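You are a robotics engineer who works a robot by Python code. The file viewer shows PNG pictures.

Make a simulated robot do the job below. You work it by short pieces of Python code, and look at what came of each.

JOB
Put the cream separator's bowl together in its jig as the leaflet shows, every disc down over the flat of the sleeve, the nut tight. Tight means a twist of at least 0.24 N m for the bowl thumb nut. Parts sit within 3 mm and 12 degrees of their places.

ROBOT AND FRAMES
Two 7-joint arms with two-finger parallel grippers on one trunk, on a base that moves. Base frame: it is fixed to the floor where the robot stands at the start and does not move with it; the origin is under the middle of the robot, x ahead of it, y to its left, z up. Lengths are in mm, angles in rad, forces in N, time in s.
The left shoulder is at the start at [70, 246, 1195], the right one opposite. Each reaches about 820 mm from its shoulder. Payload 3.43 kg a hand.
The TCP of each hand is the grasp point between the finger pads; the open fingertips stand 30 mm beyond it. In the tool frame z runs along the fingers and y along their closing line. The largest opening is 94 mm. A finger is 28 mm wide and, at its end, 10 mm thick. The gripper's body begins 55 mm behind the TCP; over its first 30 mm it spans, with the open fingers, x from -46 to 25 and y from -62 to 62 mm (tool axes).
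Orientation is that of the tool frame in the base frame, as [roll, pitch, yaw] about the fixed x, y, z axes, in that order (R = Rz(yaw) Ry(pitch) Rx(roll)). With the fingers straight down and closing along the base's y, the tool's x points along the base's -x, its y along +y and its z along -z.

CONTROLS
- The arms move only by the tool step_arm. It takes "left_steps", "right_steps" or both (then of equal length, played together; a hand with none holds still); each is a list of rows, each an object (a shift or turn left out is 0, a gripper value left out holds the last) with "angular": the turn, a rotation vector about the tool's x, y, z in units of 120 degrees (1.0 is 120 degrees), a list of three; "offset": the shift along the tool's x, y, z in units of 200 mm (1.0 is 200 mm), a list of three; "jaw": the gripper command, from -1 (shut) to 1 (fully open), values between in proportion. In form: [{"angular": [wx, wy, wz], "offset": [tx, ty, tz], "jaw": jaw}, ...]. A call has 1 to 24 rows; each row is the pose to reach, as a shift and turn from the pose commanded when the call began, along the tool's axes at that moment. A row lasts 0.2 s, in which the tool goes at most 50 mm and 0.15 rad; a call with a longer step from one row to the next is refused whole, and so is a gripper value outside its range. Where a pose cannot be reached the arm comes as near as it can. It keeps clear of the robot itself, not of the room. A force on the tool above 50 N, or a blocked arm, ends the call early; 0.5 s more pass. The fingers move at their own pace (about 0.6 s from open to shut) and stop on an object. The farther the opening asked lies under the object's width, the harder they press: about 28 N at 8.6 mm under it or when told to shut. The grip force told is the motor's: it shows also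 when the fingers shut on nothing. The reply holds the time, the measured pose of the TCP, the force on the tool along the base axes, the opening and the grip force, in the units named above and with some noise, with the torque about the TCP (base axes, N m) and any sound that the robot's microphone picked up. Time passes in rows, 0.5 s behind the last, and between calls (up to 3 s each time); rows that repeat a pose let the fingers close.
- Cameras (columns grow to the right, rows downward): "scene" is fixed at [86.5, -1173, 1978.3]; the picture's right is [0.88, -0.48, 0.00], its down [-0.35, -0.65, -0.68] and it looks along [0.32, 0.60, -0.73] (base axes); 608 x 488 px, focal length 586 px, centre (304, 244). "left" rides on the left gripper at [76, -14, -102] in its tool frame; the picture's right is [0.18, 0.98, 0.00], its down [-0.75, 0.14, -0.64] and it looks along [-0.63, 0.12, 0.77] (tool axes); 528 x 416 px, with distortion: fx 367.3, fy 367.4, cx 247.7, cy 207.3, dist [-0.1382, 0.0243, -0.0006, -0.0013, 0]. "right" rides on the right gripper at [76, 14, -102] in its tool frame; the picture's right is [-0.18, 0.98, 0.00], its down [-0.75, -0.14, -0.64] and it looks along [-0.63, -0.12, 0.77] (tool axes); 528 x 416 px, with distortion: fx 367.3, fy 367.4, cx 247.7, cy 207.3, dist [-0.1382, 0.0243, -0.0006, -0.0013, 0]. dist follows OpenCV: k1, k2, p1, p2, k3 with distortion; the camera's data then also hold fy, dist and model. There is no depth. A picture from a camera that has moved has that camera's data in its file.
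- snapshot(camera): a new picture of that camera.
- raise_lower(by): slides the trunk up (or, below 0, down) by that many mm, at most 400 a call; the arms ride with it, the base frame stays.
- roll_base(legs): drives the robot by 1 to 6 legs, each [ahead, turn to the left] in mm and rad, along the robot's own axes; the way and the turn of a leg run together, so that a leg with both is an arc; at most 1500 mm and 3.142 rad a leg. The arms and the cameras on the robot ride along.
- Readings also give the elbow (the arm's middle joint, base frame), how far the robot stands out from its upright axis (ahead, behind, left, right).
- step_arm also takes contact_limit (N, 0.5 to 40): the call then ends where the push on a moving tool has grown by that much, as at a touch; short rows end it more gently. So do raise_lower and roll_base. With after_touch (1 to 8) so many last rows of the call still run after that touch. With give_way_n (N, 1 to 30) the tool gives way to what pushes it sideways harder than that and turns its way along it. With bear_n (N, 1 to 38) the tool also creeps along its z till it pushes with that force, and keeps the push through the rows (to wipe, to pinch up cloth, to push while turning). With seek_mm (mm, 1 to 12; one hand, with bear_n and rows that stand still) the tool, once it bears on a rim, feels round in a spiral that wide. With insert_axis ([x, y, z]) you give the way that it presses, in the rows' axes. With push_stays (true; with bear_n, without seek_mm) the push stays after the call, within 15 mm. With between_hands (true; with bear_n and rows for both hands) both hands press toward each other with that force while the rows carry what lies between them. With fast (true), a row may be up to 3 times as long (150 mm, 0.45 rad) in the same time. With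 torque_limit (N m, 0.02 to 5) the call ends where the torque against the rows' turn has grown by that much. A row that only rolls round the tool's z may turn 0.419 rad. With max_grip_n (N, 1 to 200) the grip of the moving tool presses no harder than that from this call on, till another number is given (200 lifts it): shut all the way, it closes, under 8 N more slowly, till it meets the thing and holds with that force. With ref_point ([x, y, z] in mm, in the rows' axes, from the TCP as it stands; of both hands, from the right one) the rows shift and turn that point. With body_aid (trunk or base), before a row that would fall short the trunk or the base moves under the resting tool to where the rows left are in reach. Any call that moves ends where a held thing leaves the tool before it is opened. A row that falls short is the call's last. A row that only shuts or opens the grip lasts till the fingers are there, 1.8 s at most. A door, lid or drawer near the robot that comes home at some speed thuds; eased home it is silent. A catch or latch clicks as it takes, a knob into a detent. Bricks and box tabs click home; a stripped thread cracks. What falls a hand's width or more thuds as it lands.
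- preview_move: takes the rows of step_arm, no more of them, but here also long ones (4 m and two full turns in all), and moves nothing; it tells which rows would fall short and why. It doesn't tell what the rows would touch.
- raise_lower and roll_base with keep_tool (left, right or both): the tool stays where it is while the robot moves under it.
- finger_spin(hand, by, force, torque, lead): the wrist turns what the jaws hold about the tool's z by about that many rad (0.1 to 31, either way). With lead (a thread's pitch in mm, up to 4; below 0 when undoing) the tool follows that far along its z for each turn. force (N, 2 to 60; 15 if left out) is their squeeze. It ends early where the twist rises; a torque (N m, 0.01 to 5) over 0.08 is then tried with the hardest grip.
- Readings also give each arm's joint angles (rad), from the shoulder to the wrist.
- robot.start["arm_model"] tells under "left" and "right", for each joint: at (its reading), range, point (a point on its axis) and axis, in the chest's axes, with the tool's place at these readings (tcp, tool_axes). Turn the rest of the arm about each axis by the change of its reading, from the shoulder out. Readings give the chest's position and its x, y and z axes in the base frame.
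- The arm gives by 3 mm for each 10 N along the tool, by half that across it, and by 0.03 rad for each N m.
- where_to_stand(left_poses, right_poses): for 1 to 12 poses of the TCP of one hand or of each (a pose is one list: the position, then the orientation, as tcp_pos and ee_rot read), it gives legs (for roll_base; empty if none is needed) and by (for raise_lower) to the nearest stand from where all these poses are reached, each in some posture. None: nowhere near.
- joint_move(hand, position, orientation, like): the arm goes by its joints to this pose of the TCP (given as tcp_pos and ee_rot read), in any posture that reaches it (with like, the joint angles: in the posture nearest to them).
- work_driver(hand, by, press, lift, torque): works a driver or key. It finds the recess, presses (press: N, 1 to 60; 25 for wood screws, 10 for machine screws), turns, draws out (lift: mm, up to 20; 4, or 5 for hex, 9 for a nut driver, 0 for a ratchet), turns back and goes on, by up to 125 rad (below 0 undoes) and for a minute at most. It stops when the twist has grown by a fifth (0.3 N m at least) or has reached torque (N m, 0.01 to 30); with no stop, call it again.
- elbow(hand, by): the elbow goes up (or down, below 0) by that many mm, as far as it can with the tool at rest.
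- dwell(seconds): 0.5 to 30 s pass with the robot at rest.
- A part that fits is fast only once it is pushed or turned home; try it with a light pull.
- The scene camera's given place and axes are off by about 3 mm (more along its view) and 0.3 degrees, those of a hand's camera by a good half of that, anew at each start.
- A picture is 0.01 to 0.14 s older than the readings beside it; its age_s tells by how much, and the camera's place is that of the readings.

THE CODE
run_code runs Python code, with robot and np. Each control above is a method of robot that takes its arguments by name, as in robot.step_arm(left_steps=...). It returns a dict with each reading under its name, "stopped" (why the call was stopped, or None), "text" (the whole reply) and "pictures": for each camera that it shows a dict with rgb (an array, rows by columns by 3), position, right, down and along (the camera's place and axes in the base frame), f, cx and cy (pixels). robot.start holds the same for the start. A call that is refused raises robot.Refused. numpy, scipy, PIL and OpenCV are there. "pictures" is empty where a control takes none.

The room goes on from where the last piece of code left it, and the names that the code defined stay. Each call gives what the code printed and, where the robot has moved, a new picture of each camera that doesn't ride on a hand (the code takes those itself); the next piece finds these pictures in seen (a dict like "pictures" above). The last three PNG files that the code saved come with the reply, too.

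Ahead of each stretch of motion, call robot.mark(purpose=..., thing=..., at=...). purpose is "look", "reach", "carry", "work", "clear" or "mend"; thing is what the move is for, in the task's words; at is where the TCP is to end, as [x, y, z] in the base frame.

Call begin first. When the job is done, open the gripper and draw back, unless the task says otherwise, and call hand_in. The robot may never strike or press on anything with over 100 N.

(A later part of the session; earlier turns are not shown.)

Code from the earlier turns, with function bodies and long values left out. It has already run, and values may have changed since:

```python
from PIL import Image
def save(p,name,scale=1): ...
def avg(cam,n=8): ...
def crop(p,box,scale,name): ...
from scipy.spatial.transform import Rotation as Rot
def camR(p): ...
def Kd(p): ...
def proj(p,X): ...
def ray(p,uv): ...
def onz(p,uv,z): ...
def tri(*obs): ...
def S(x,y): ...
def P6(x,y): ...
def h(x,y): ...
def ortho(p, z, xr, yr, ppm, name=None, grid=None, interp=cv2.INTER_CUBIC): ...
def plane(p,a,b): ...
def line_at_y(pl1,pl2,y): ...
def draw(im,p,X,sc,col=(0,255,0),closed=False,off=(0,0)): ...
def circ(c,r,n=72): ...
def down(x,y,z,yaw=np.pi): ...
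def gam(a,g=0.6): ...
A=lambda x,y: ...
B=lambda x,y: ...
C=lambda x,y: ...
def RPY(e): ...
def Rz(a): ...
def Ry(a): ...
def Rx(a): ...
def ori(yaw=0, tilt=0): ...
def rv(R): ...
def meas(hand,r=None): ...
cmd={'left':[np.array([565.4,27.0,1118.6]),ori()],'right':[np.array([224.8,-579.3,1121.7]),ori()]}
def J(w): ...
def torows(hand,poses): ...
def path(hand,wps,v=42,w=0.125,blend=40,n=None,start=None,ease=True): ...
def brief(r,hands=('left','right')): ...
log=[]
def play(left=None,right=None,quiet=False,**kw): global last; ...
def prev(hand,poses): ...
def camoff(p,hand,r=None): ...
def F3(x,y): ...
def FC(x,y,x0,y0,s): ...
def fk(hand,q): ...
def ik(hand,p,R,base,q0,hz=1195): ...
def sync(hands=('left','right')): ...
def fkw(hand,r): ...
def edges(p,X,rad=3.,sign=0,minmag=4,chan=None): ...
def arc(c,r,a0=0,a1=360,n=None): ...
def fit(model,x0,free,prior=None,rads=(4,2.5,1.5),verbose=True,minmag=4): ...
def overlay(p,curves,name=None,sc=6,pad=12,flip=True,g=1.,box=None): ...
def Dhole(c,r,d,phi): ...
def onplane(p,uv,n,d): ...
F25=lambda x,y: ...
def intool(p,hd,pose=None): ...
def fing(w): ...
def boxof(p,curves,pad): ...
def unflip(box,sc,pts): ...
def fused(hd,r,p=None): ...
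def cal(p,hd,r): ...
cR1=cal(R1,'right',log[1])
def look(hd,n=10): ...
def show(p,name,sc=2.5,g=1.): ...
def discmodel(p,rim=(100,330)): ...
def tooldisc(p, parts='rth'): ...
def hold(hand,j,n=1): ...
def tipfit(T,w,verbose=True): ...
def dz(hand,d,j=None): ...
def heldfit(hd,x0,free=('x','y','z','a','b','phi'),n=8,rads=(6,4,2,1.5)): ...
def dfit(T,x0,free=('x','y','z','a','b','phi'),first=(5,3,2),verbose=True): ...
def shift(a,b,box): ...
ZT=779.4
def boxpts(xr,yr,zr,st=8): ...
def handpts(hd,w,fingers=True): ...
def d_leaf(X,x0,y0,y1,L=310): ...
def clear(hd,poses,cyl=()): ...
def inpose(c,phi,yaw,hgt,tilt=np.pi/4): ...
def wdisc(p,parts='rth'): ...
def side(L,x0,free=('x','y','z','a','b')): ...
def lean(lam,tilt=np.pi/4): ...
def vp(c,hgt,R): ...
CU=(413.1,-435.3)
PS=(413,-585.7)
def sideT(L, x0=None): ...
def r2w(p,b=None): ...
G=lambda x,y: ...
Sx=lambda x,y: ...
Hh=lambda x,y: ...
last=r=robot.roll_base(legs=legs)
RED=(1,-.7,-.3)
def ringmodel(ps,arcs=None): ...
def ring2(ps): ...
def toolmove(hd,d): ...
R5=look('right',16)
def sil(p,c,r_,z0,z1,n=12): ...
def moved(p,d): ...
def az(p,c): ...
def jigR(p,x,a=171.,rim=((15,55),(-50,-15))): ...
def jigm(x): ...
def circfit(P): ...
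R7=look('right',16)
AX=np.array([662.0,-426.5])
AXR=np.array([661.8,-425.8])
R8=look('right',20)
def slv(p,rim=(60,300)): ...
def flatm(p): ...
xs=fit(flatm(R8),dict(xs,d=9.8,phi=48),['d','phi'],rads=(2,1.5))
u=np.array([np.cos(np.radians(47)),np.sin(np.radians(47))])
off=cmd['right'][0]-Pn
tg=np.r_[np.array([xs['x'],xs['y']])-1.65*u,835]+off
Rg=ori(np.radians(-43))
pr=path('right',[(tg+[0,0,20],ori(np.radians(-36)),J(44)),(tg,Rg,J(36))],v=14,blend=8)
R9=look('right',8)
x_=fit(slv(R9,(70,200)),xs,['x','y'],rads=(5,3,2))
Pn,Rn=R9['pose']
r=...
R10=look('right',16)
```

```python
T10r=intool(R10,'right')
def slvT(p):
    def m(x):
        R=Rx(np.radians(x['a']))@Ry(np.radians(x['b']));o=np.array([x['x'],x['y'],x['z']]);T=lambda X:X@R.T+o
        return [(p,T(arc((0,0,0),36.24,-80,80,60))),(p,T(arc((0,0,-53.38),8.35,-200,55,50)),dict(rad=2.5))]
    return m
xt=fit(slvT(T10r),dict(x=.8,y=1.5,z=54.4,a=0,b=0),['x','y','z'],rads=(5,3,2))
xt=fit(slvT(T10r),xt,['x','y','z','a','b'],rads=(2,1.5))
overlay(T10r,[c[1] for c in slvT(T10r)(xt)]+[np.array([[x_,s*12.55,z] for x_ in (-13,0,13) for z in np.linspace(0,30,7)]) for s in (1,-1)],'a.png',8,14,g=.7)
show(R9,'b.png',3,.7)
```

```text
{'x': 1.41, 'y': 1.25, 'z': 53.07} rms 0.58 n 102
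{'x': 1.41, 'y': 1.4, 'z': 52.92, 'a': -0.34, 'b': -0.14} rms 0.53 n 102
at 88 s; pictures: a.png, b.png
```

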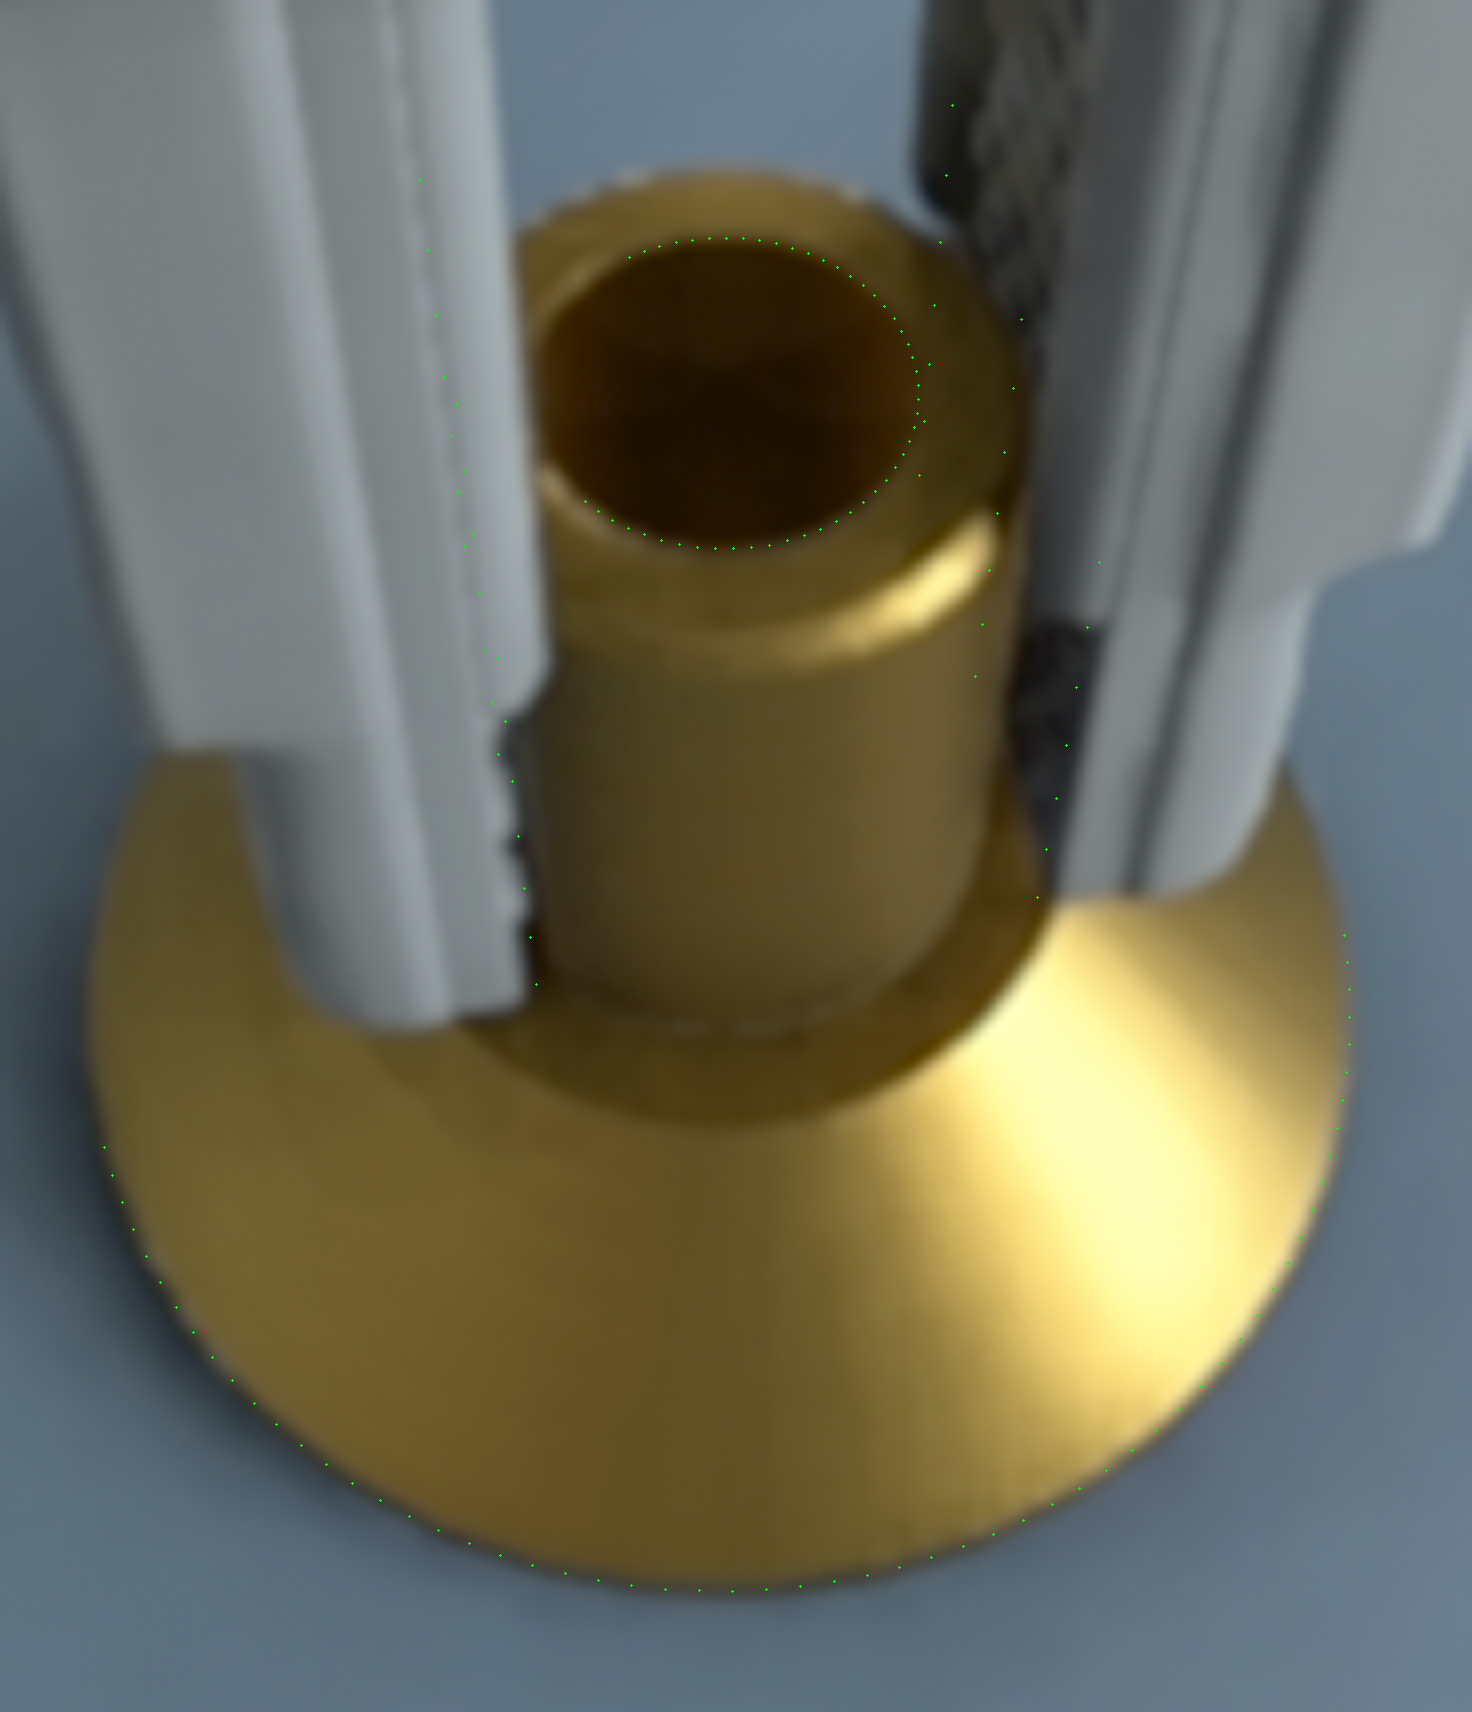

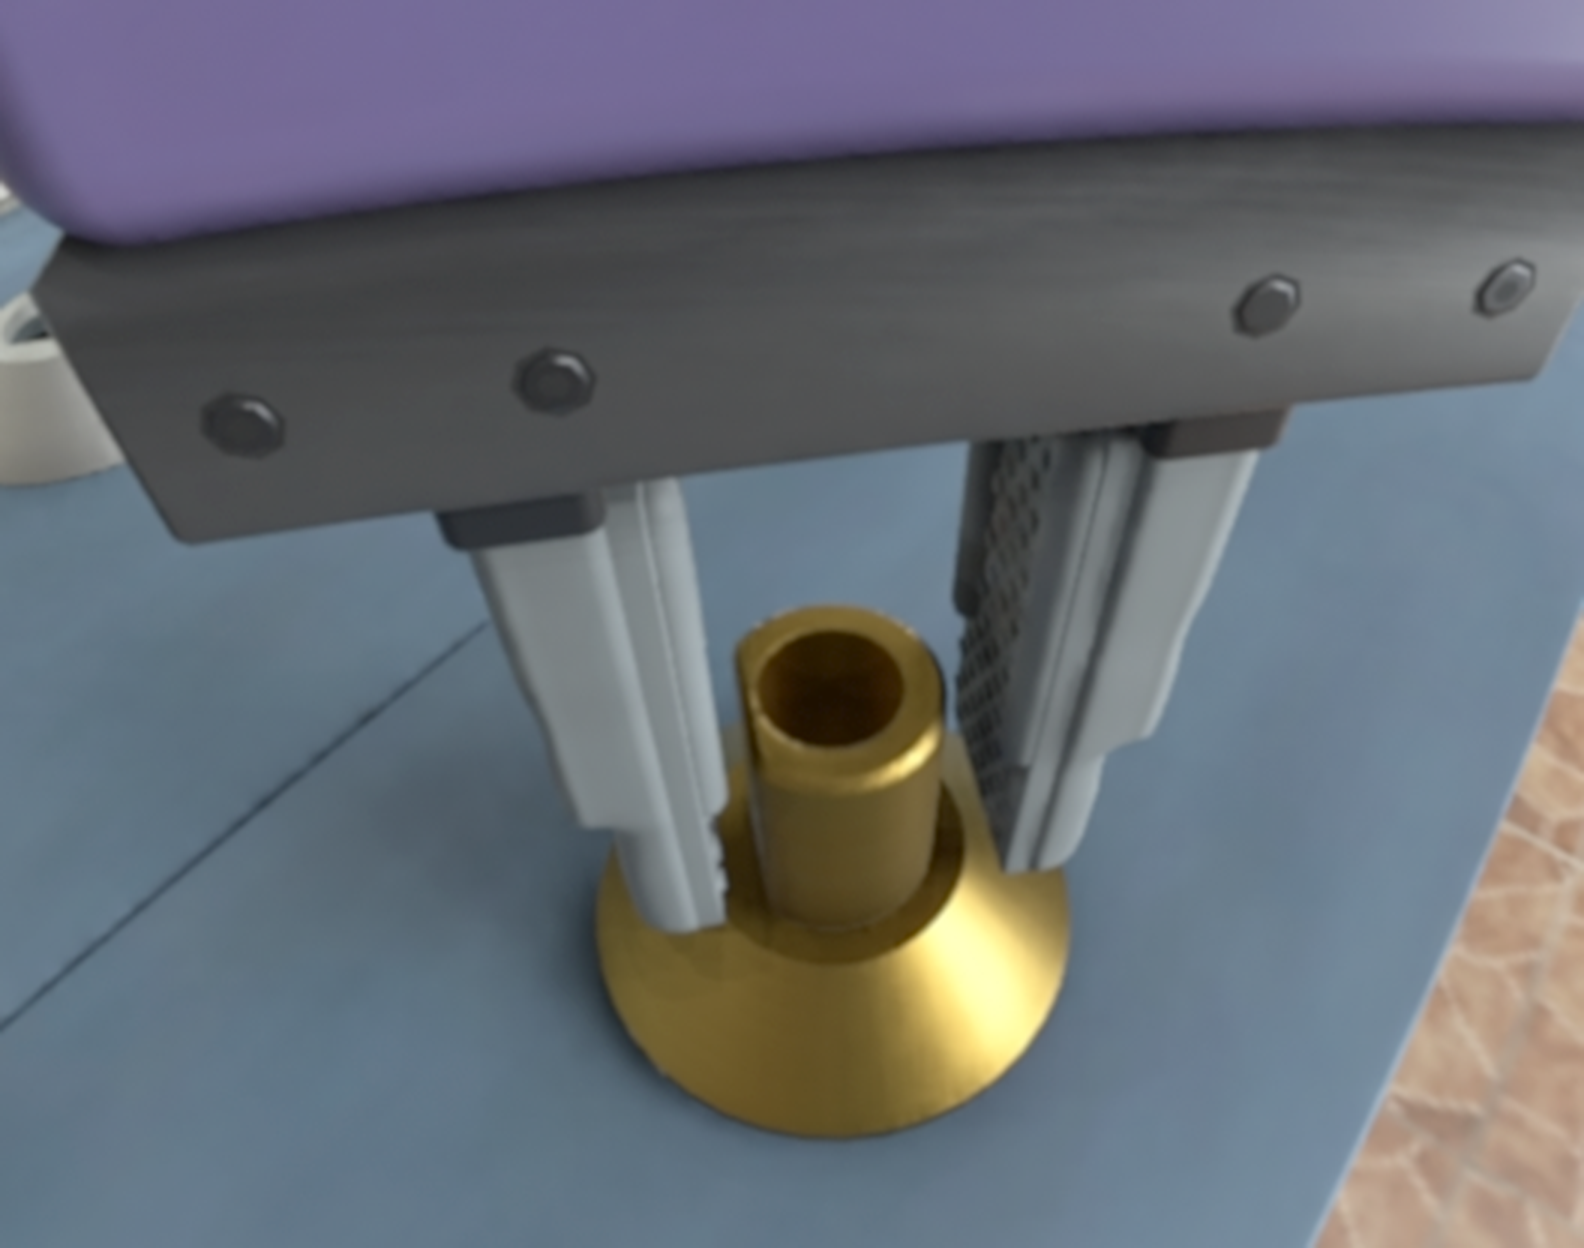

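```python
# reference: ring and block as seen in R7
xr7=fit(lambda x:[(R7,arc((x['x'],x['y'],823),x['ri'],95,265),dict(chan=RED))]+[(R7,arc((x['x'],x['y'],823),x['ro'],a0,a1),dict(chan=RED)) for a0,a1 in ((5,80),(-85,-22))],dict(x=662.2,y=-426.7,ri=39.8,ro=45.7),['x','y','ri','ro'],rads=(2,1.5))
for z in (806,808,810): print(z,onz(R7,[F3(1090,545),F3(1385,1192)],z)[:,:2].ravel(),onz(R5,[F3(1325,1213),F3(480,696)],z)[:,:2].ravel(),onz(cR1,[F3(1058,493),F3(1103,683)],z)[:,:2].ravel())
Rj=ori(np.radians(100));sT=np.array([1.0,1.3,0])
pj=np.r_[AXR,968]-Rj@sT;print(pj)
pr=path('right',[(cmd['right'][0]+[4,2,60],ori(np.radians(-30)),None),((560,-490,978),ori(np.radians(55)),None),(pj+[0,0,8],ori(np.radians(97)),None),(pj,Rj,None)],v=40,w=.14,blend=40)
print(len(pr),[(round(np.linalg.norm(p[:2]-AX)),round(p[2]-55)) for p,R,j in pr]);prev('right',pr)
```

```text
{'x': 662.28, 'y': -426.72, 'ri': 39.48, 'ro': 46.07} rms 0.43 n 59
806 [ 722.93 -489.63  600.3  -487.06] [ 601.13 -487.26  726.41 -367.31] [ 728.86 -371.38  605.56 -365.06]
808 [ 721.16 -488.58  600.12 -486.05] [ 600.95 -486.36  724.8  -367.8 ] [ 726.77 -370.61  604.11 -364.32]
810 [ 719.39 -487.54  599.94 -485.04] [ 600.77 -485.47  723.18 -368.28] [ 724.68 -369.84  602.65 -363.59]
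[ 662.91 -424.59  968.  ]
20 [(296, 798), (291, 828), (279, 844), (266, 853), (250, 861), (234, 868), (219, 876), (203, 883), (187, 891), (172, 898), (156, 906), (140, 912), (124, 917), (104, 921), (82, 922), (59, 922), (37, 922), (14, 921), (2, 920), (2, 913)]
every row is in reach
at 88 s; pictures: scene
```

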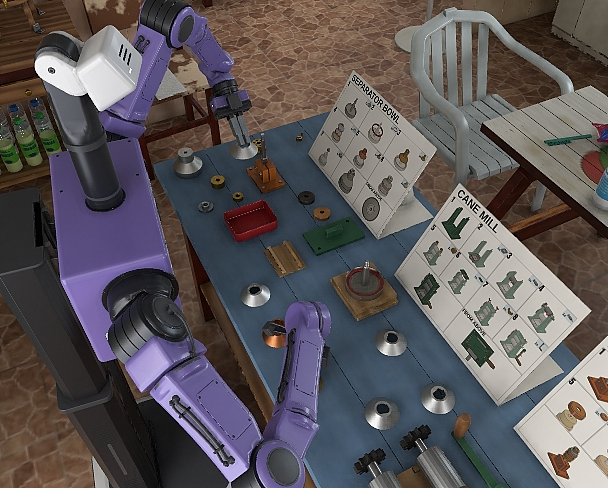

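```python
robot.mark(purpose='carry',thing='sleeve',at=[663,-425,874])
r=play(right=pr);print(r['right_joint angles'])
R11=look('right',16);show(R11,'a.png',3,.8)
L23=look('left',12);q=dict(L23);q['rgb']=gam(L23['rgb'][::-1,::-1].copy(),.8);crop(q,(170,190,290,340),8,'b.png')
T11r=intool(R11,'right');xt=fit(slvT(T11r),xt,['x','y','z','a','b'],rads=(3,2,1.5))
```

```text
right tcp [ 662.7 -423.9  967.9] cmd [ 662.91 -424.59  968.  ] yaw 1.745 z [    3.    -1. -1000.] F [0.5, 0.8, -2.2] T [-0.03, -0.01, 0.01] w 24.6 g 27.9
t 93.0 stopped: None ["right joints allow a turn about the tool's z of: [3.316, -2.793]"]
[1.18, 0.045, 2.101, 1.082, -1.361, -2.25, -0.229]
right fused-cmd [-0.88  0.31 -0.36] [-1.4  -1.97 -1.48]
left fused-cmd [ 0.17 -0.3   0.78] [-0.5   0.92 -0.08]
{'x': 0.6, 'y': 1.91, 'z': 53.98, 'a': -0.81, 'b': 0.06} rms 0.30 n 99
at 93 s; pictures: scene, a.png, b.png
```

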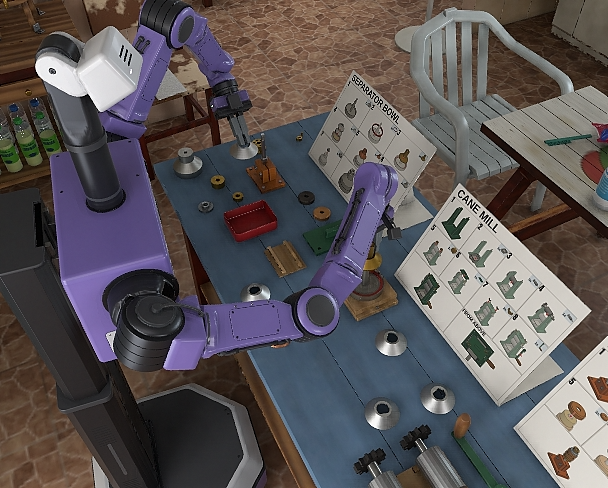

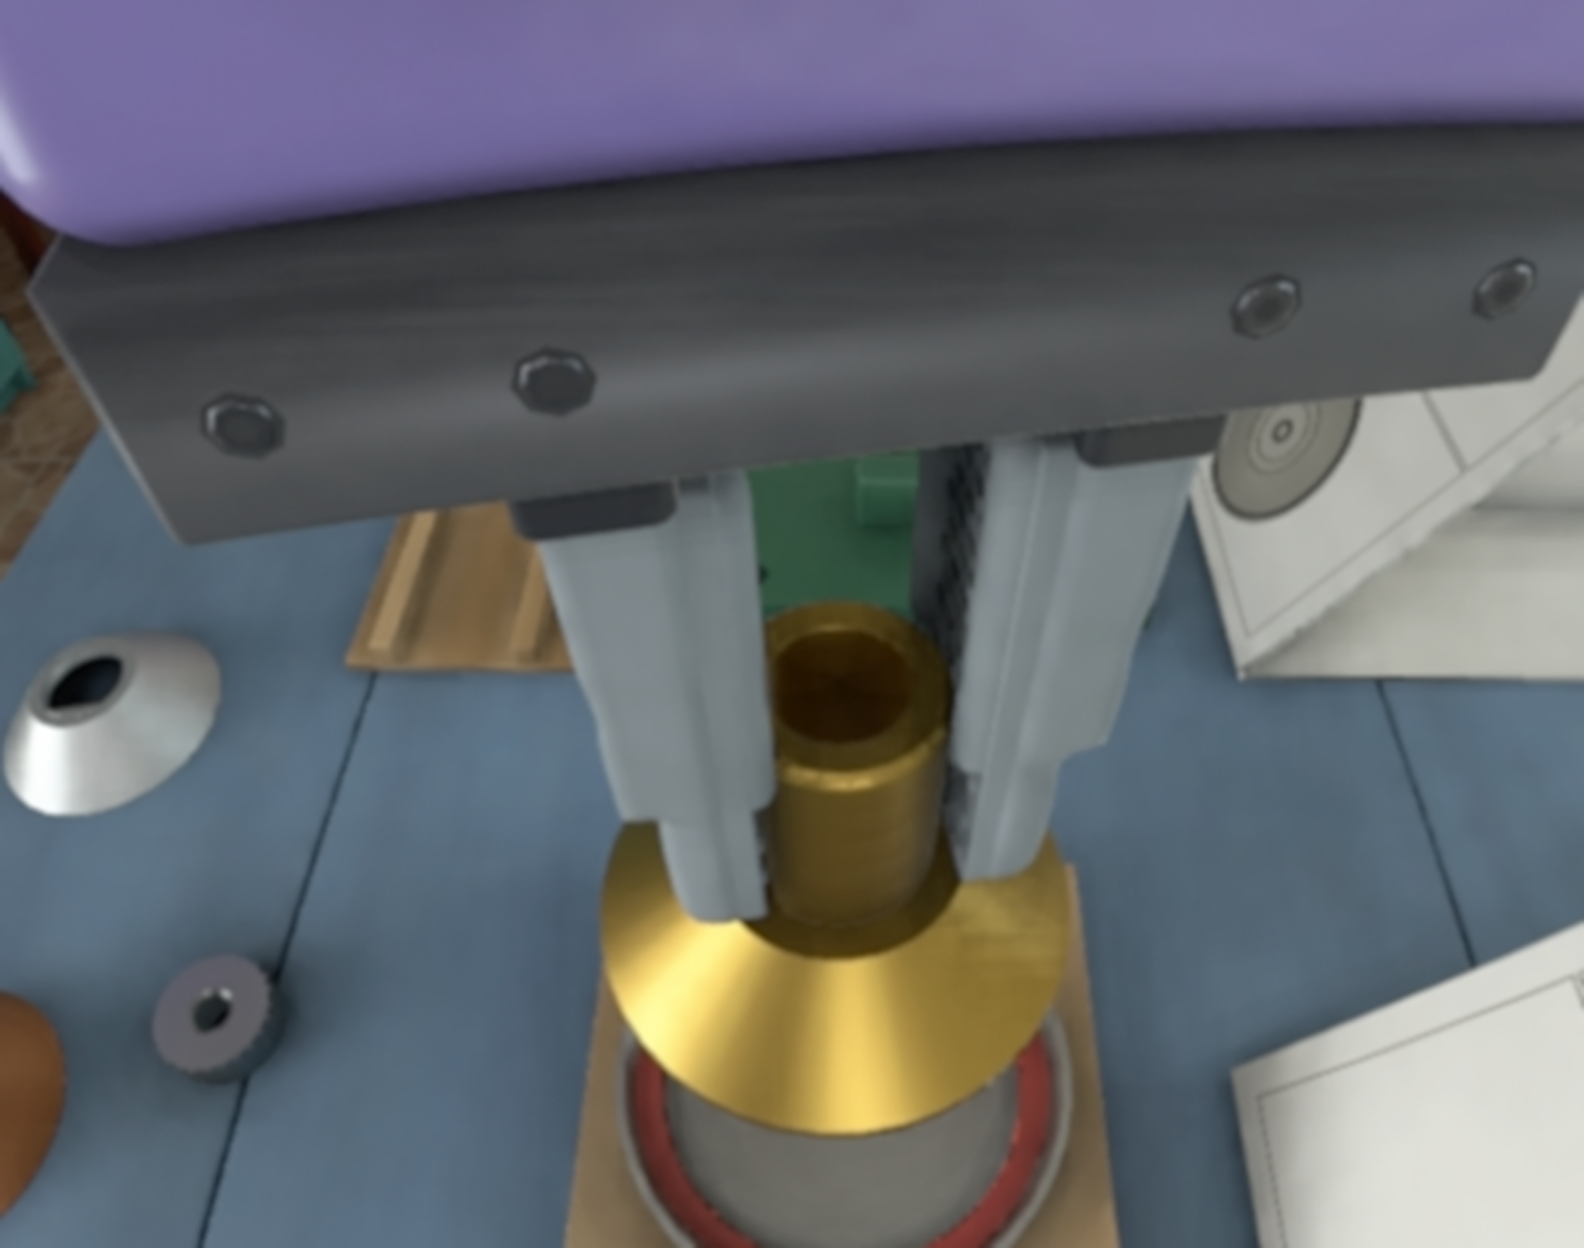

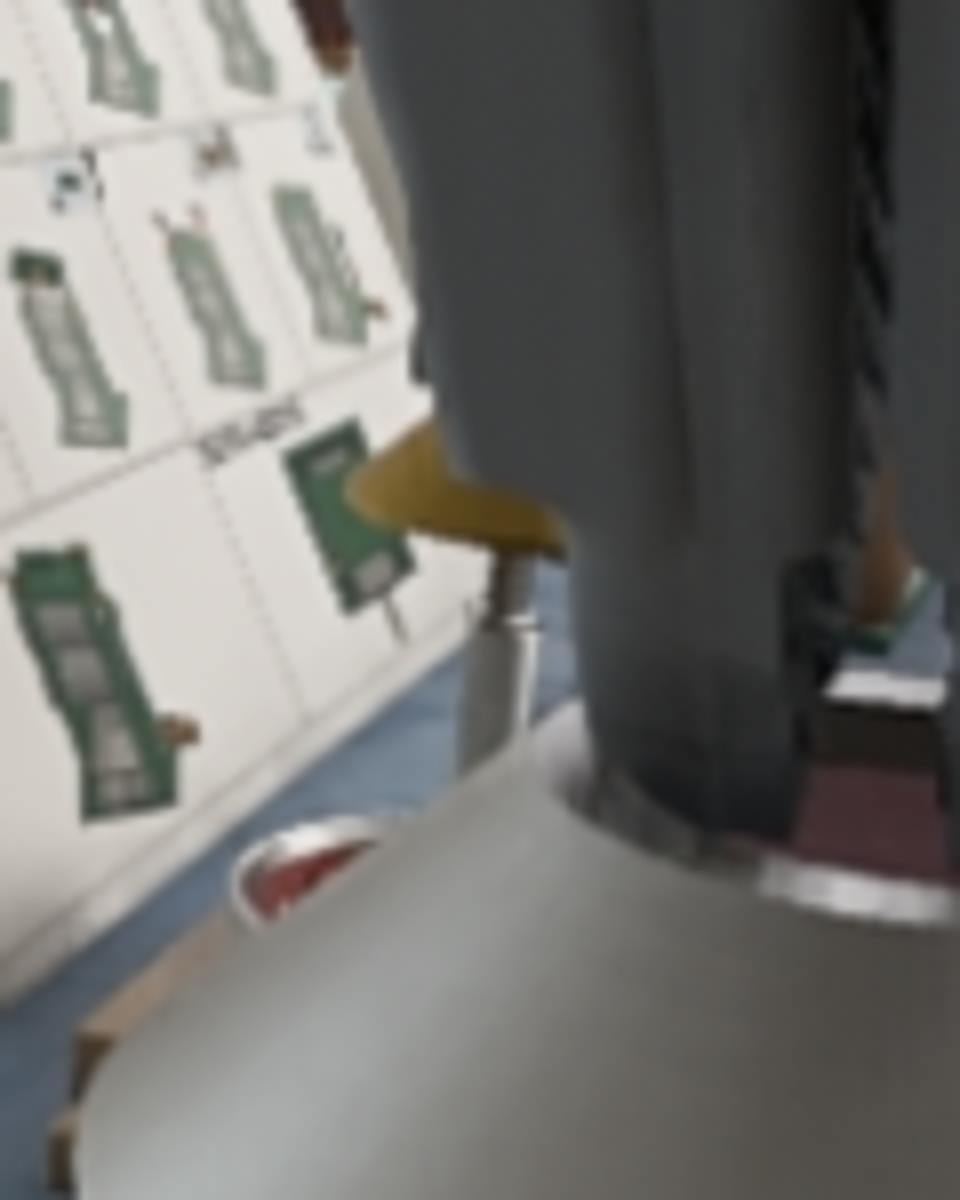

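```python
def ringc(p,arcs_i,arcs_o=(),x0=None,name=None):
    def m(x): return [(p,arc((x['x'],x['y'],823),39.6,a0,a1,int(abs(a1-a0)/2)),dict(chan=RED)) for a0,a1 in arcs_i]+[(p,arc((x['x'],x['y'],823),45.9,a0,a1,int(abs(a1-a0)/2)),dict(chan=RED)) for a0,a1 in arcs_o]
    x=fit(m,x0 or dict(x=662.3,y=-426.7),['x','y'],rads=(4,2,1.5))
    if name: overlay(p,[c[1] for c in m(x)],name,7,15,g=.8)
    return np.array([x['x'],x['y']])
c11=ringc(R11,[(-165,-115),(-55,0)],[(-170,-150),(-10,15)],name='a.png')
Pn,Rn=R11['pose'];Rs=Rn@Rx(np.radians(xt['a']))@Ry(np.radians(xt['b']));b0=Pn+Rn@[xt['x'],xt['y'],xt['z']]
print('ring',c11,'sleeve base',b0,'top',b0-53.4*Rs[:,2])
print('block',onz(R11,[F3(1073,864),F3(1119,1245),F3(566,1245),F3(603,990)],809))
```

```text
{'x': 661.62, 'y': -425.16} rms 0.35 n 71
ring [ 661.62 -425.16] sleeve base [ 660.36 -425.27  913.66] top [ 660.98 -425.01  967.06]
block [[ 723.47 -366.6   809.  ]
 [ 721.41 -460.2   809.  ]
 [ 601.1  -458.87  809.  ]
 [ 603.34 -399.92  809.  ]]
at 93 s; pictures: a.png
```

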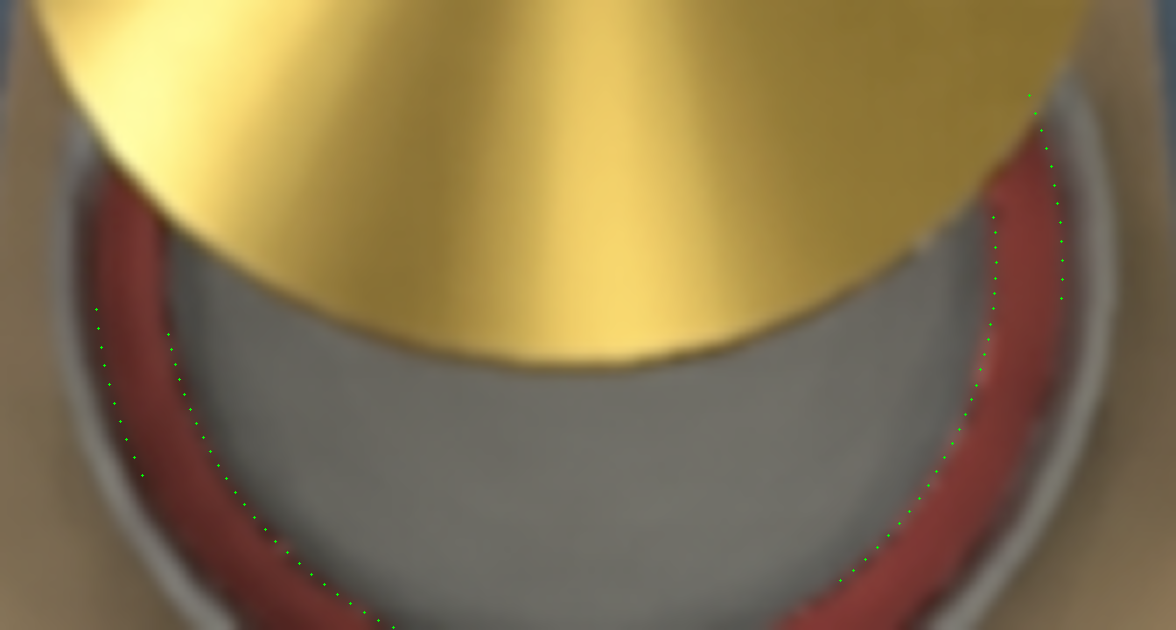

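```python
def align(hd,L,pt,axis,target,k=1.):
    """new command so that the held thing's point pt (world, as seen in L) comes over target (xy) with its axis upright"""
    Pn,Rn=L['pose'];a=axis/np.linalg.norm(axis)*np.sign(axis[2]);dR=Rot.from_rotvec(k*np.cross(a,[0,0,1.])).as_matrix()
    P1=np.r_[target,pt[2]]-dR@(pt-Pn);return cmd[hd][0]+(P1-Pn),dR@cmd[hd][1]
P1,Rt=align('right',R11,b0-27*Rs[:,2],Rs[:,2],[661.8,-425.1]);print(P1-cmd['right'][0],rv(Rt@cmd['right'][1].T))
zs=list(np.arange(4,89,6.))+[91,92.7,94.2,95.7,97.2]
r=play(right=[(P1-[0,0,d],Rt,None) for d in zs],contact_limit=5)
R12=look('right',16);show(R12,'a.png',3,.8);print(R12['pose'][0])
```

```text
[ 0.81 -0.09  0.02] [ 0.   -0.01  0.  ]
right tcp [ 664.5 -424.2  942. ] cmd [ 664.5 -424.2  942. ] yaw 1.741 z [   11.     2. -1000.] F [1.5, -0.1, -1.7] T [0.01, 0.0, 0.02] w 24.6 g 27.6
t 95.0 stopped: stopped in row 6 (right hand): the force on the tool changed by as much as was asked; the commanded pose now lies on the row's line, as far along as the tool got ["right joints allow a turn about the tool's z of: [3.316, -2.618]", "stopped in row 6 (right hand): the force on the tool changed by as much as was asked; the commanded pose now lies on the row's line, as far along as the tool got"]
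right fused-cmd [ 0.32 -0.75  0.6 ] [-2.05 -1.38  1.11]
[ 664.82 -424.95  942.6 ]
at 95 s; pictures: scene, a.png
```

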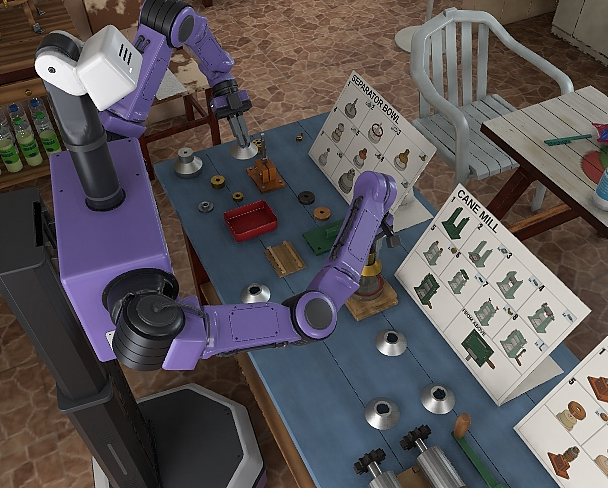

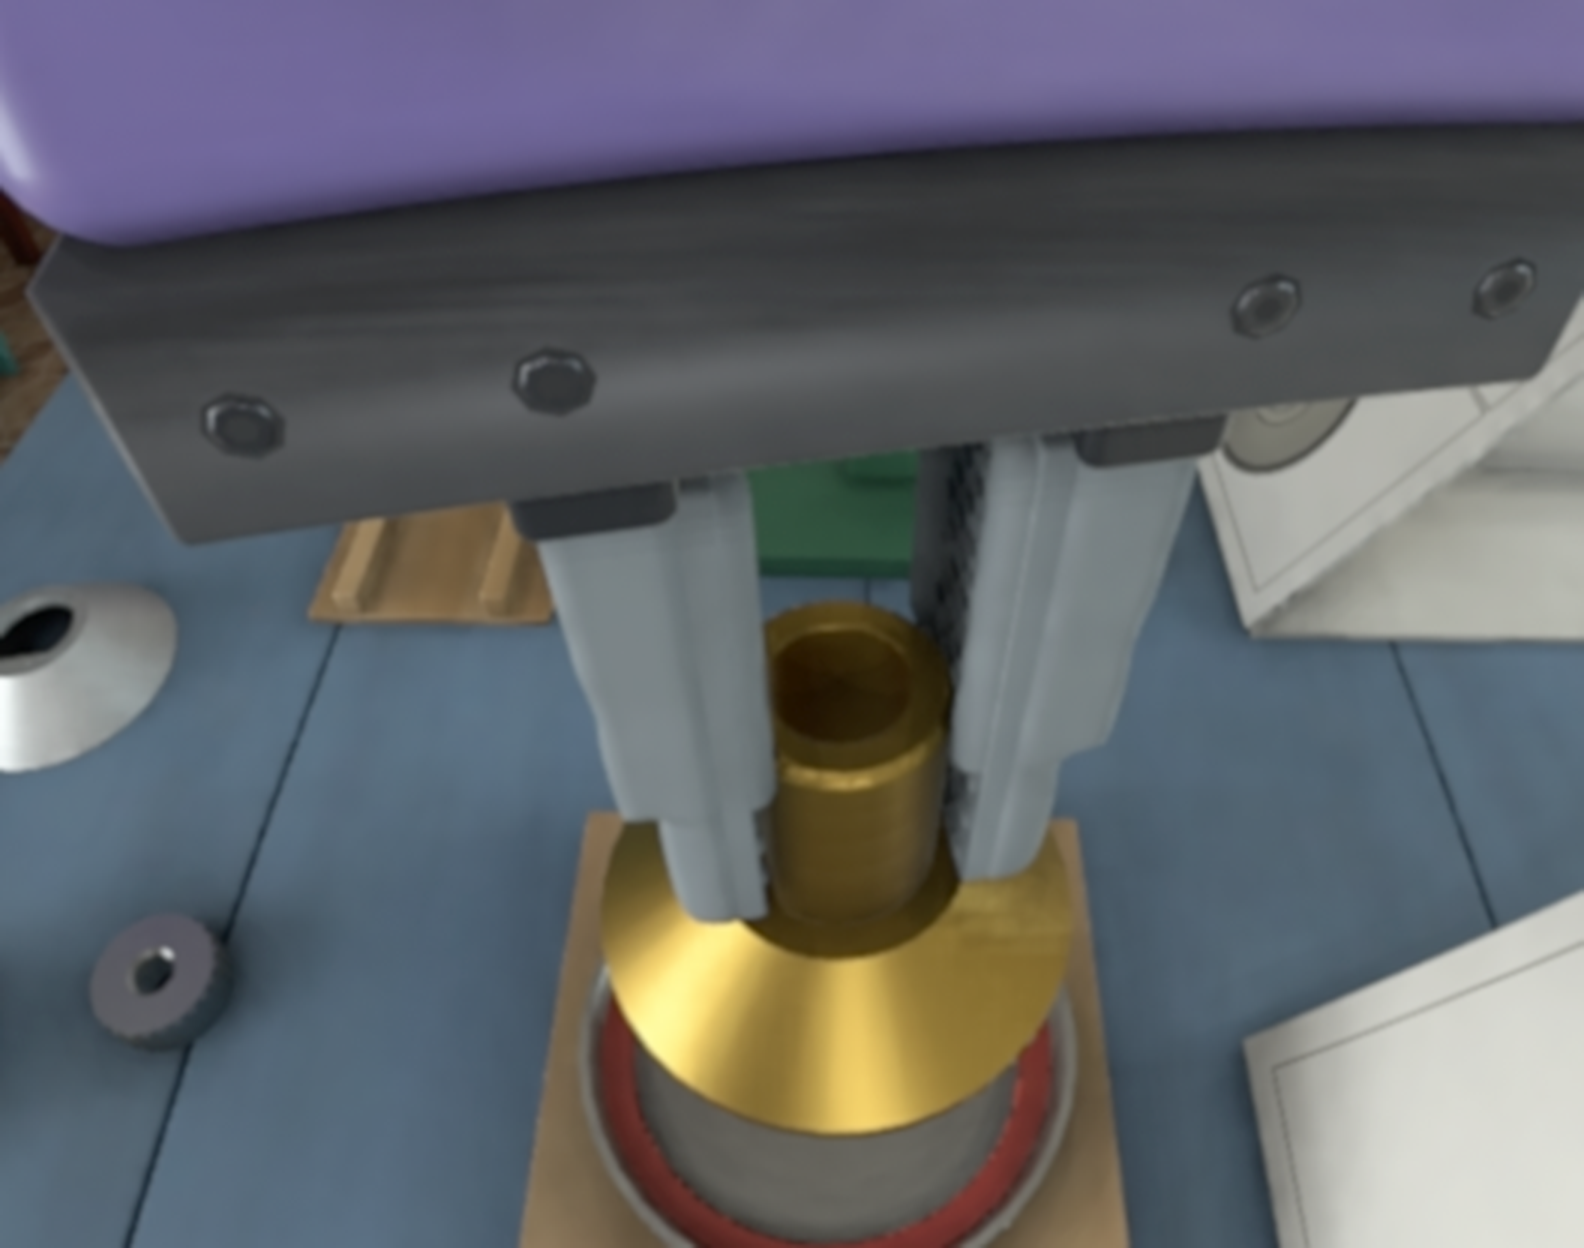

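```python
c12=ringc(R12,[(-170,-10)],name='a.png')
T12r=intool(R12,'right');xt=fit(slvT(T12r),xt,['x','y','z','a','b'],rads=(3,2,1.5))
Pn,Rn=R12['pose'];Rs=Rn@Rx(np.radians(xt['a']))@Ry(np.radians(xt['b']));b0=Pn+Rn@[xt['x'],xt['y'],xt['z']]
print('ring',c12,'sleeve base',b0,'top',b0-53.4*Rs[:,2])
print('block',onz(R12,[F3(1076,821),F3(589,813),F3(1128,1245),F3(520,1245)],809))
print(fkw('right',log[-2])[0],fkw('right',log[-1])[0],log[-1]['chest position'],log[-2]['chest position'],log[-1]['right_joint angles'])
```

```text
{'x': 662.47, 'y': -425.66} rms 0.44 n 70
{'x': 0.61, 'y': 1.76, 'z': 54.05, 'a': -0.67, 'b': 0.22} rms 0.31 n 96
ring [ 662.47 -425.66] sleeve base [ 663.88 -425.86  888.53] top [ 663.78 -425.55  941.93]
block [[ 724.3  -368.13  809.  ]
 [ 604.67 -365.06  809.  ]
 [ 721.59 -464.83  809.  ]
 [ 601.9  -463.77  809.  ]]
[ 660.53 -423.66  967.95] [ 664.99 -425.41  942.66] [91.6, -335.8, 1197.5] [89.5, -335.4, 1197.2] [1.138, 0.044, 2.096, 1.066, -1.45, -2.169, -0.295]
at 95 s; pictures: a.png
```

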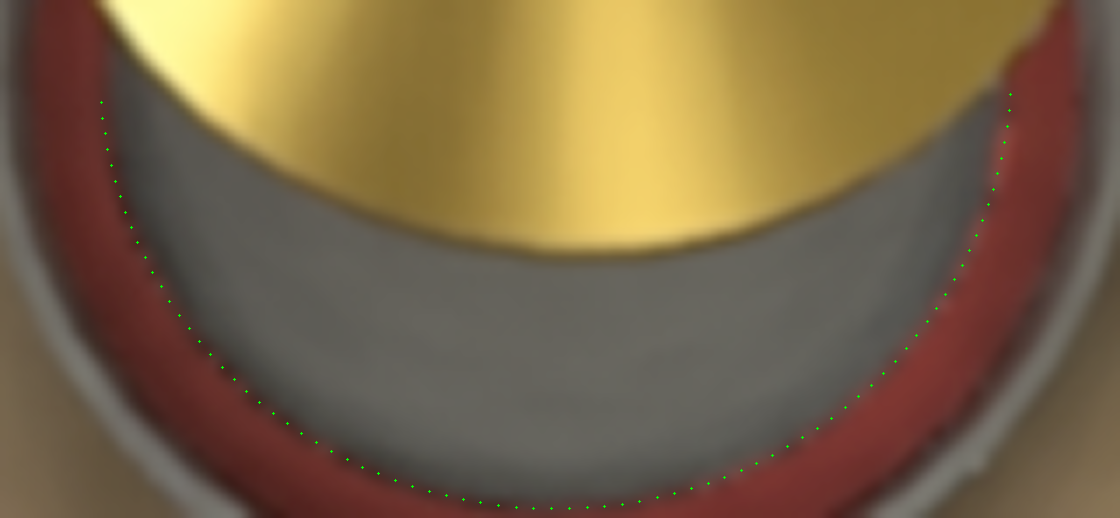

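```python
def relcmd(hd,P1,Rt,z): cmd[hd]=[np.array([P1[0],P1[1],z]),Rt]
relcmd('right',P1,Rt,942.3)
P1=cmd['right'][0]+[-.8,0,0]
zs=[0,1.2,2.6,4.5,7.5]+list(np.arange(12,63,6.))+[64.5,66.5,68,69.5,71]
r=play(right=[(P1-[0,0,d],Rt,None) for d in zs],contact_limit=7)
R13=look('right',16);show(R13,'a.png',3,.8);print(R13['pose'][0])
```

```text
right tcp [ 662.2 -424.1  941.1] cmd [ 662.2 -424.1  941.1] yaw 1.743 z [    8.    -1. -1000.] F [-2.0, -0.3, -0.3] T [0.0, 0.1, 0.02] w 24.6 g 28.5
t 96.7 stopped: stopped in row 6 (right hand): the force on the tool changed by as much as was asked; the commanded pose now lies on the row's line, as far along as the tool got ["right joints allow a turn about the tool's z of: [3.316, -2.618]", "stopped in row 6 (right hand): the force on the tool changed by as much as was asked; the commanded pose now lies on the row's line, as far along as the tool got"]
right fused-cmd [-0.26 -0.65  0.67] [ 0.81 -1.97 -0.58]
[ 661.94 -424.75  941.77]
at 97 s; pictures: scene, a.png
```

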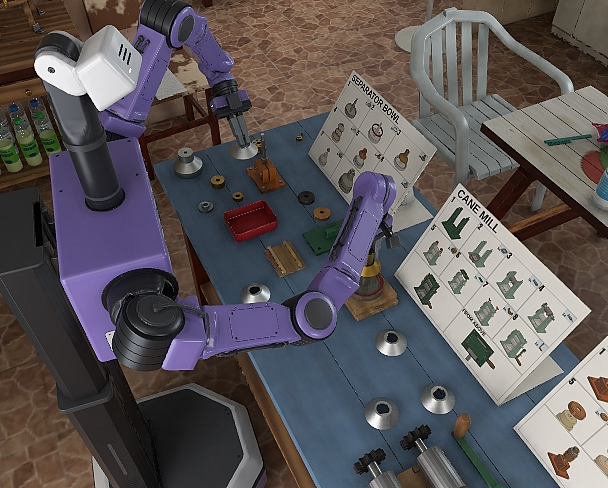

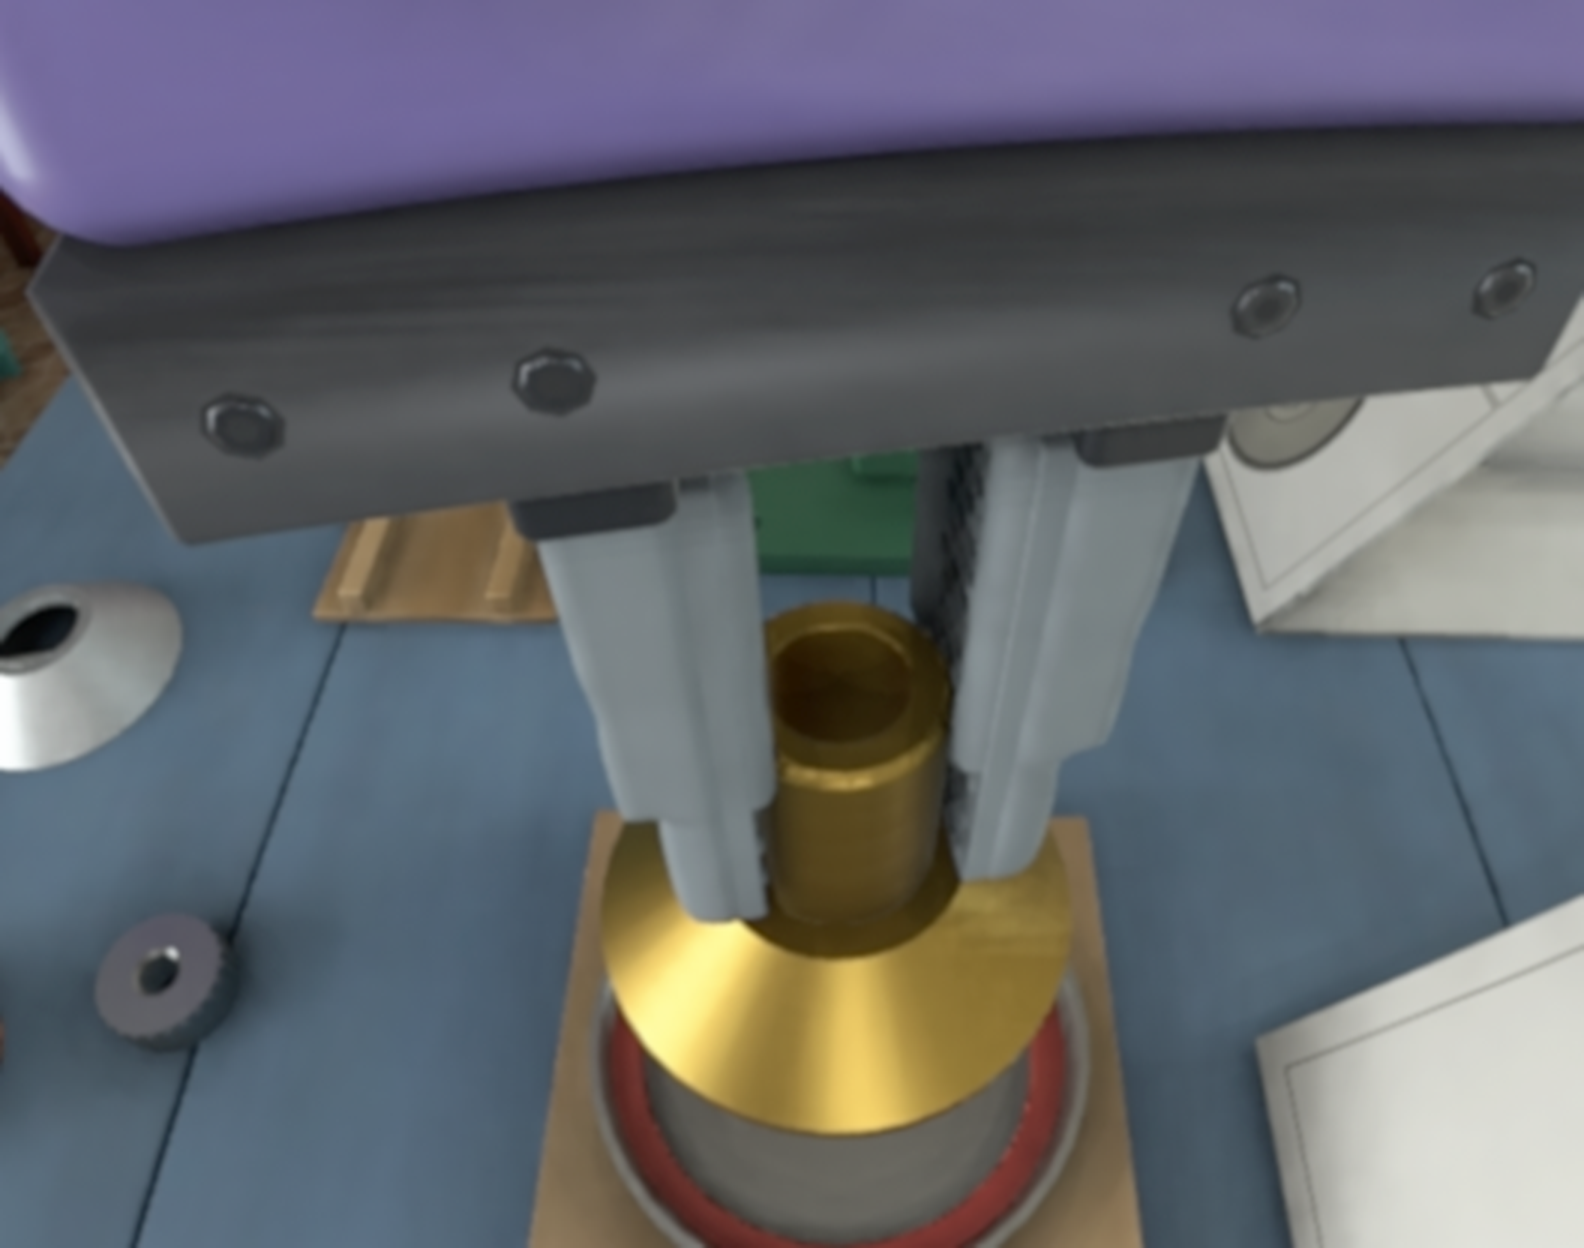

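```python
R14=look('right',12); show(R14,'a.png',2.5,.8)
print(last['text'])
```

```text
right fused-cmd [-0.26 -0.65  0.67] [ 0.81 -1.97 -0.58]
time_s: 96.7
left_tcp_pos: [539.8, 16.7, 1035.2]
left_ee_rot: [-3.135, 0.784, 1.578]
left_force: [0.5, -0.5, 0.6]
left_ft_torque: [-0.01, 0.0, -0.02]
left_width: 6.1
left_grasp_force: 0.0
left_joint angles: [2.52, 0.288, -0.764, 1.833, 1.33, -1.669, -2.22]
left_elbow: [387.1, -30.3, 1403.0]
right_tcp_pos: [662.2, -424.1, 941.1]
right_ee_rot: [-3.134, -0.002, -1.399]
right_force: [-2.0, -0.3, -0.3]
right_ft_torque: [0.0, 0.1, 0.02]
right_width: 24.6
right_grasp_force: 28.5
right_joint angles: [1.14, 0.047, 2.084, 1.07, -1.442, -2.162, -0.291]
right_elbow: [388.6, -620.4, 1089.1]
right joints allow a turn about the tool's z of: [3.316, -2.618]
trunk travel left (down, up): [-778.0, 62.0]
robot x, y, heading: [88.5, -337.3, -0.157]
stands out: [631.0, 272.0, 608.0, 314.0]
chest position: [88.8, -336.4, 1198.5]
chest axes: [[0.9881, -0.1538, 0.0003], [0.1538, 0.9881, -0.0002], [-0.0002, 0.0002, 1.0]]
stopped in row 6 (right hand): the force on the tool changed by as much as was asked; the commanded pose now lies on the row's line, as far along as the tool got
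at 97 s; pictures: a.png
```

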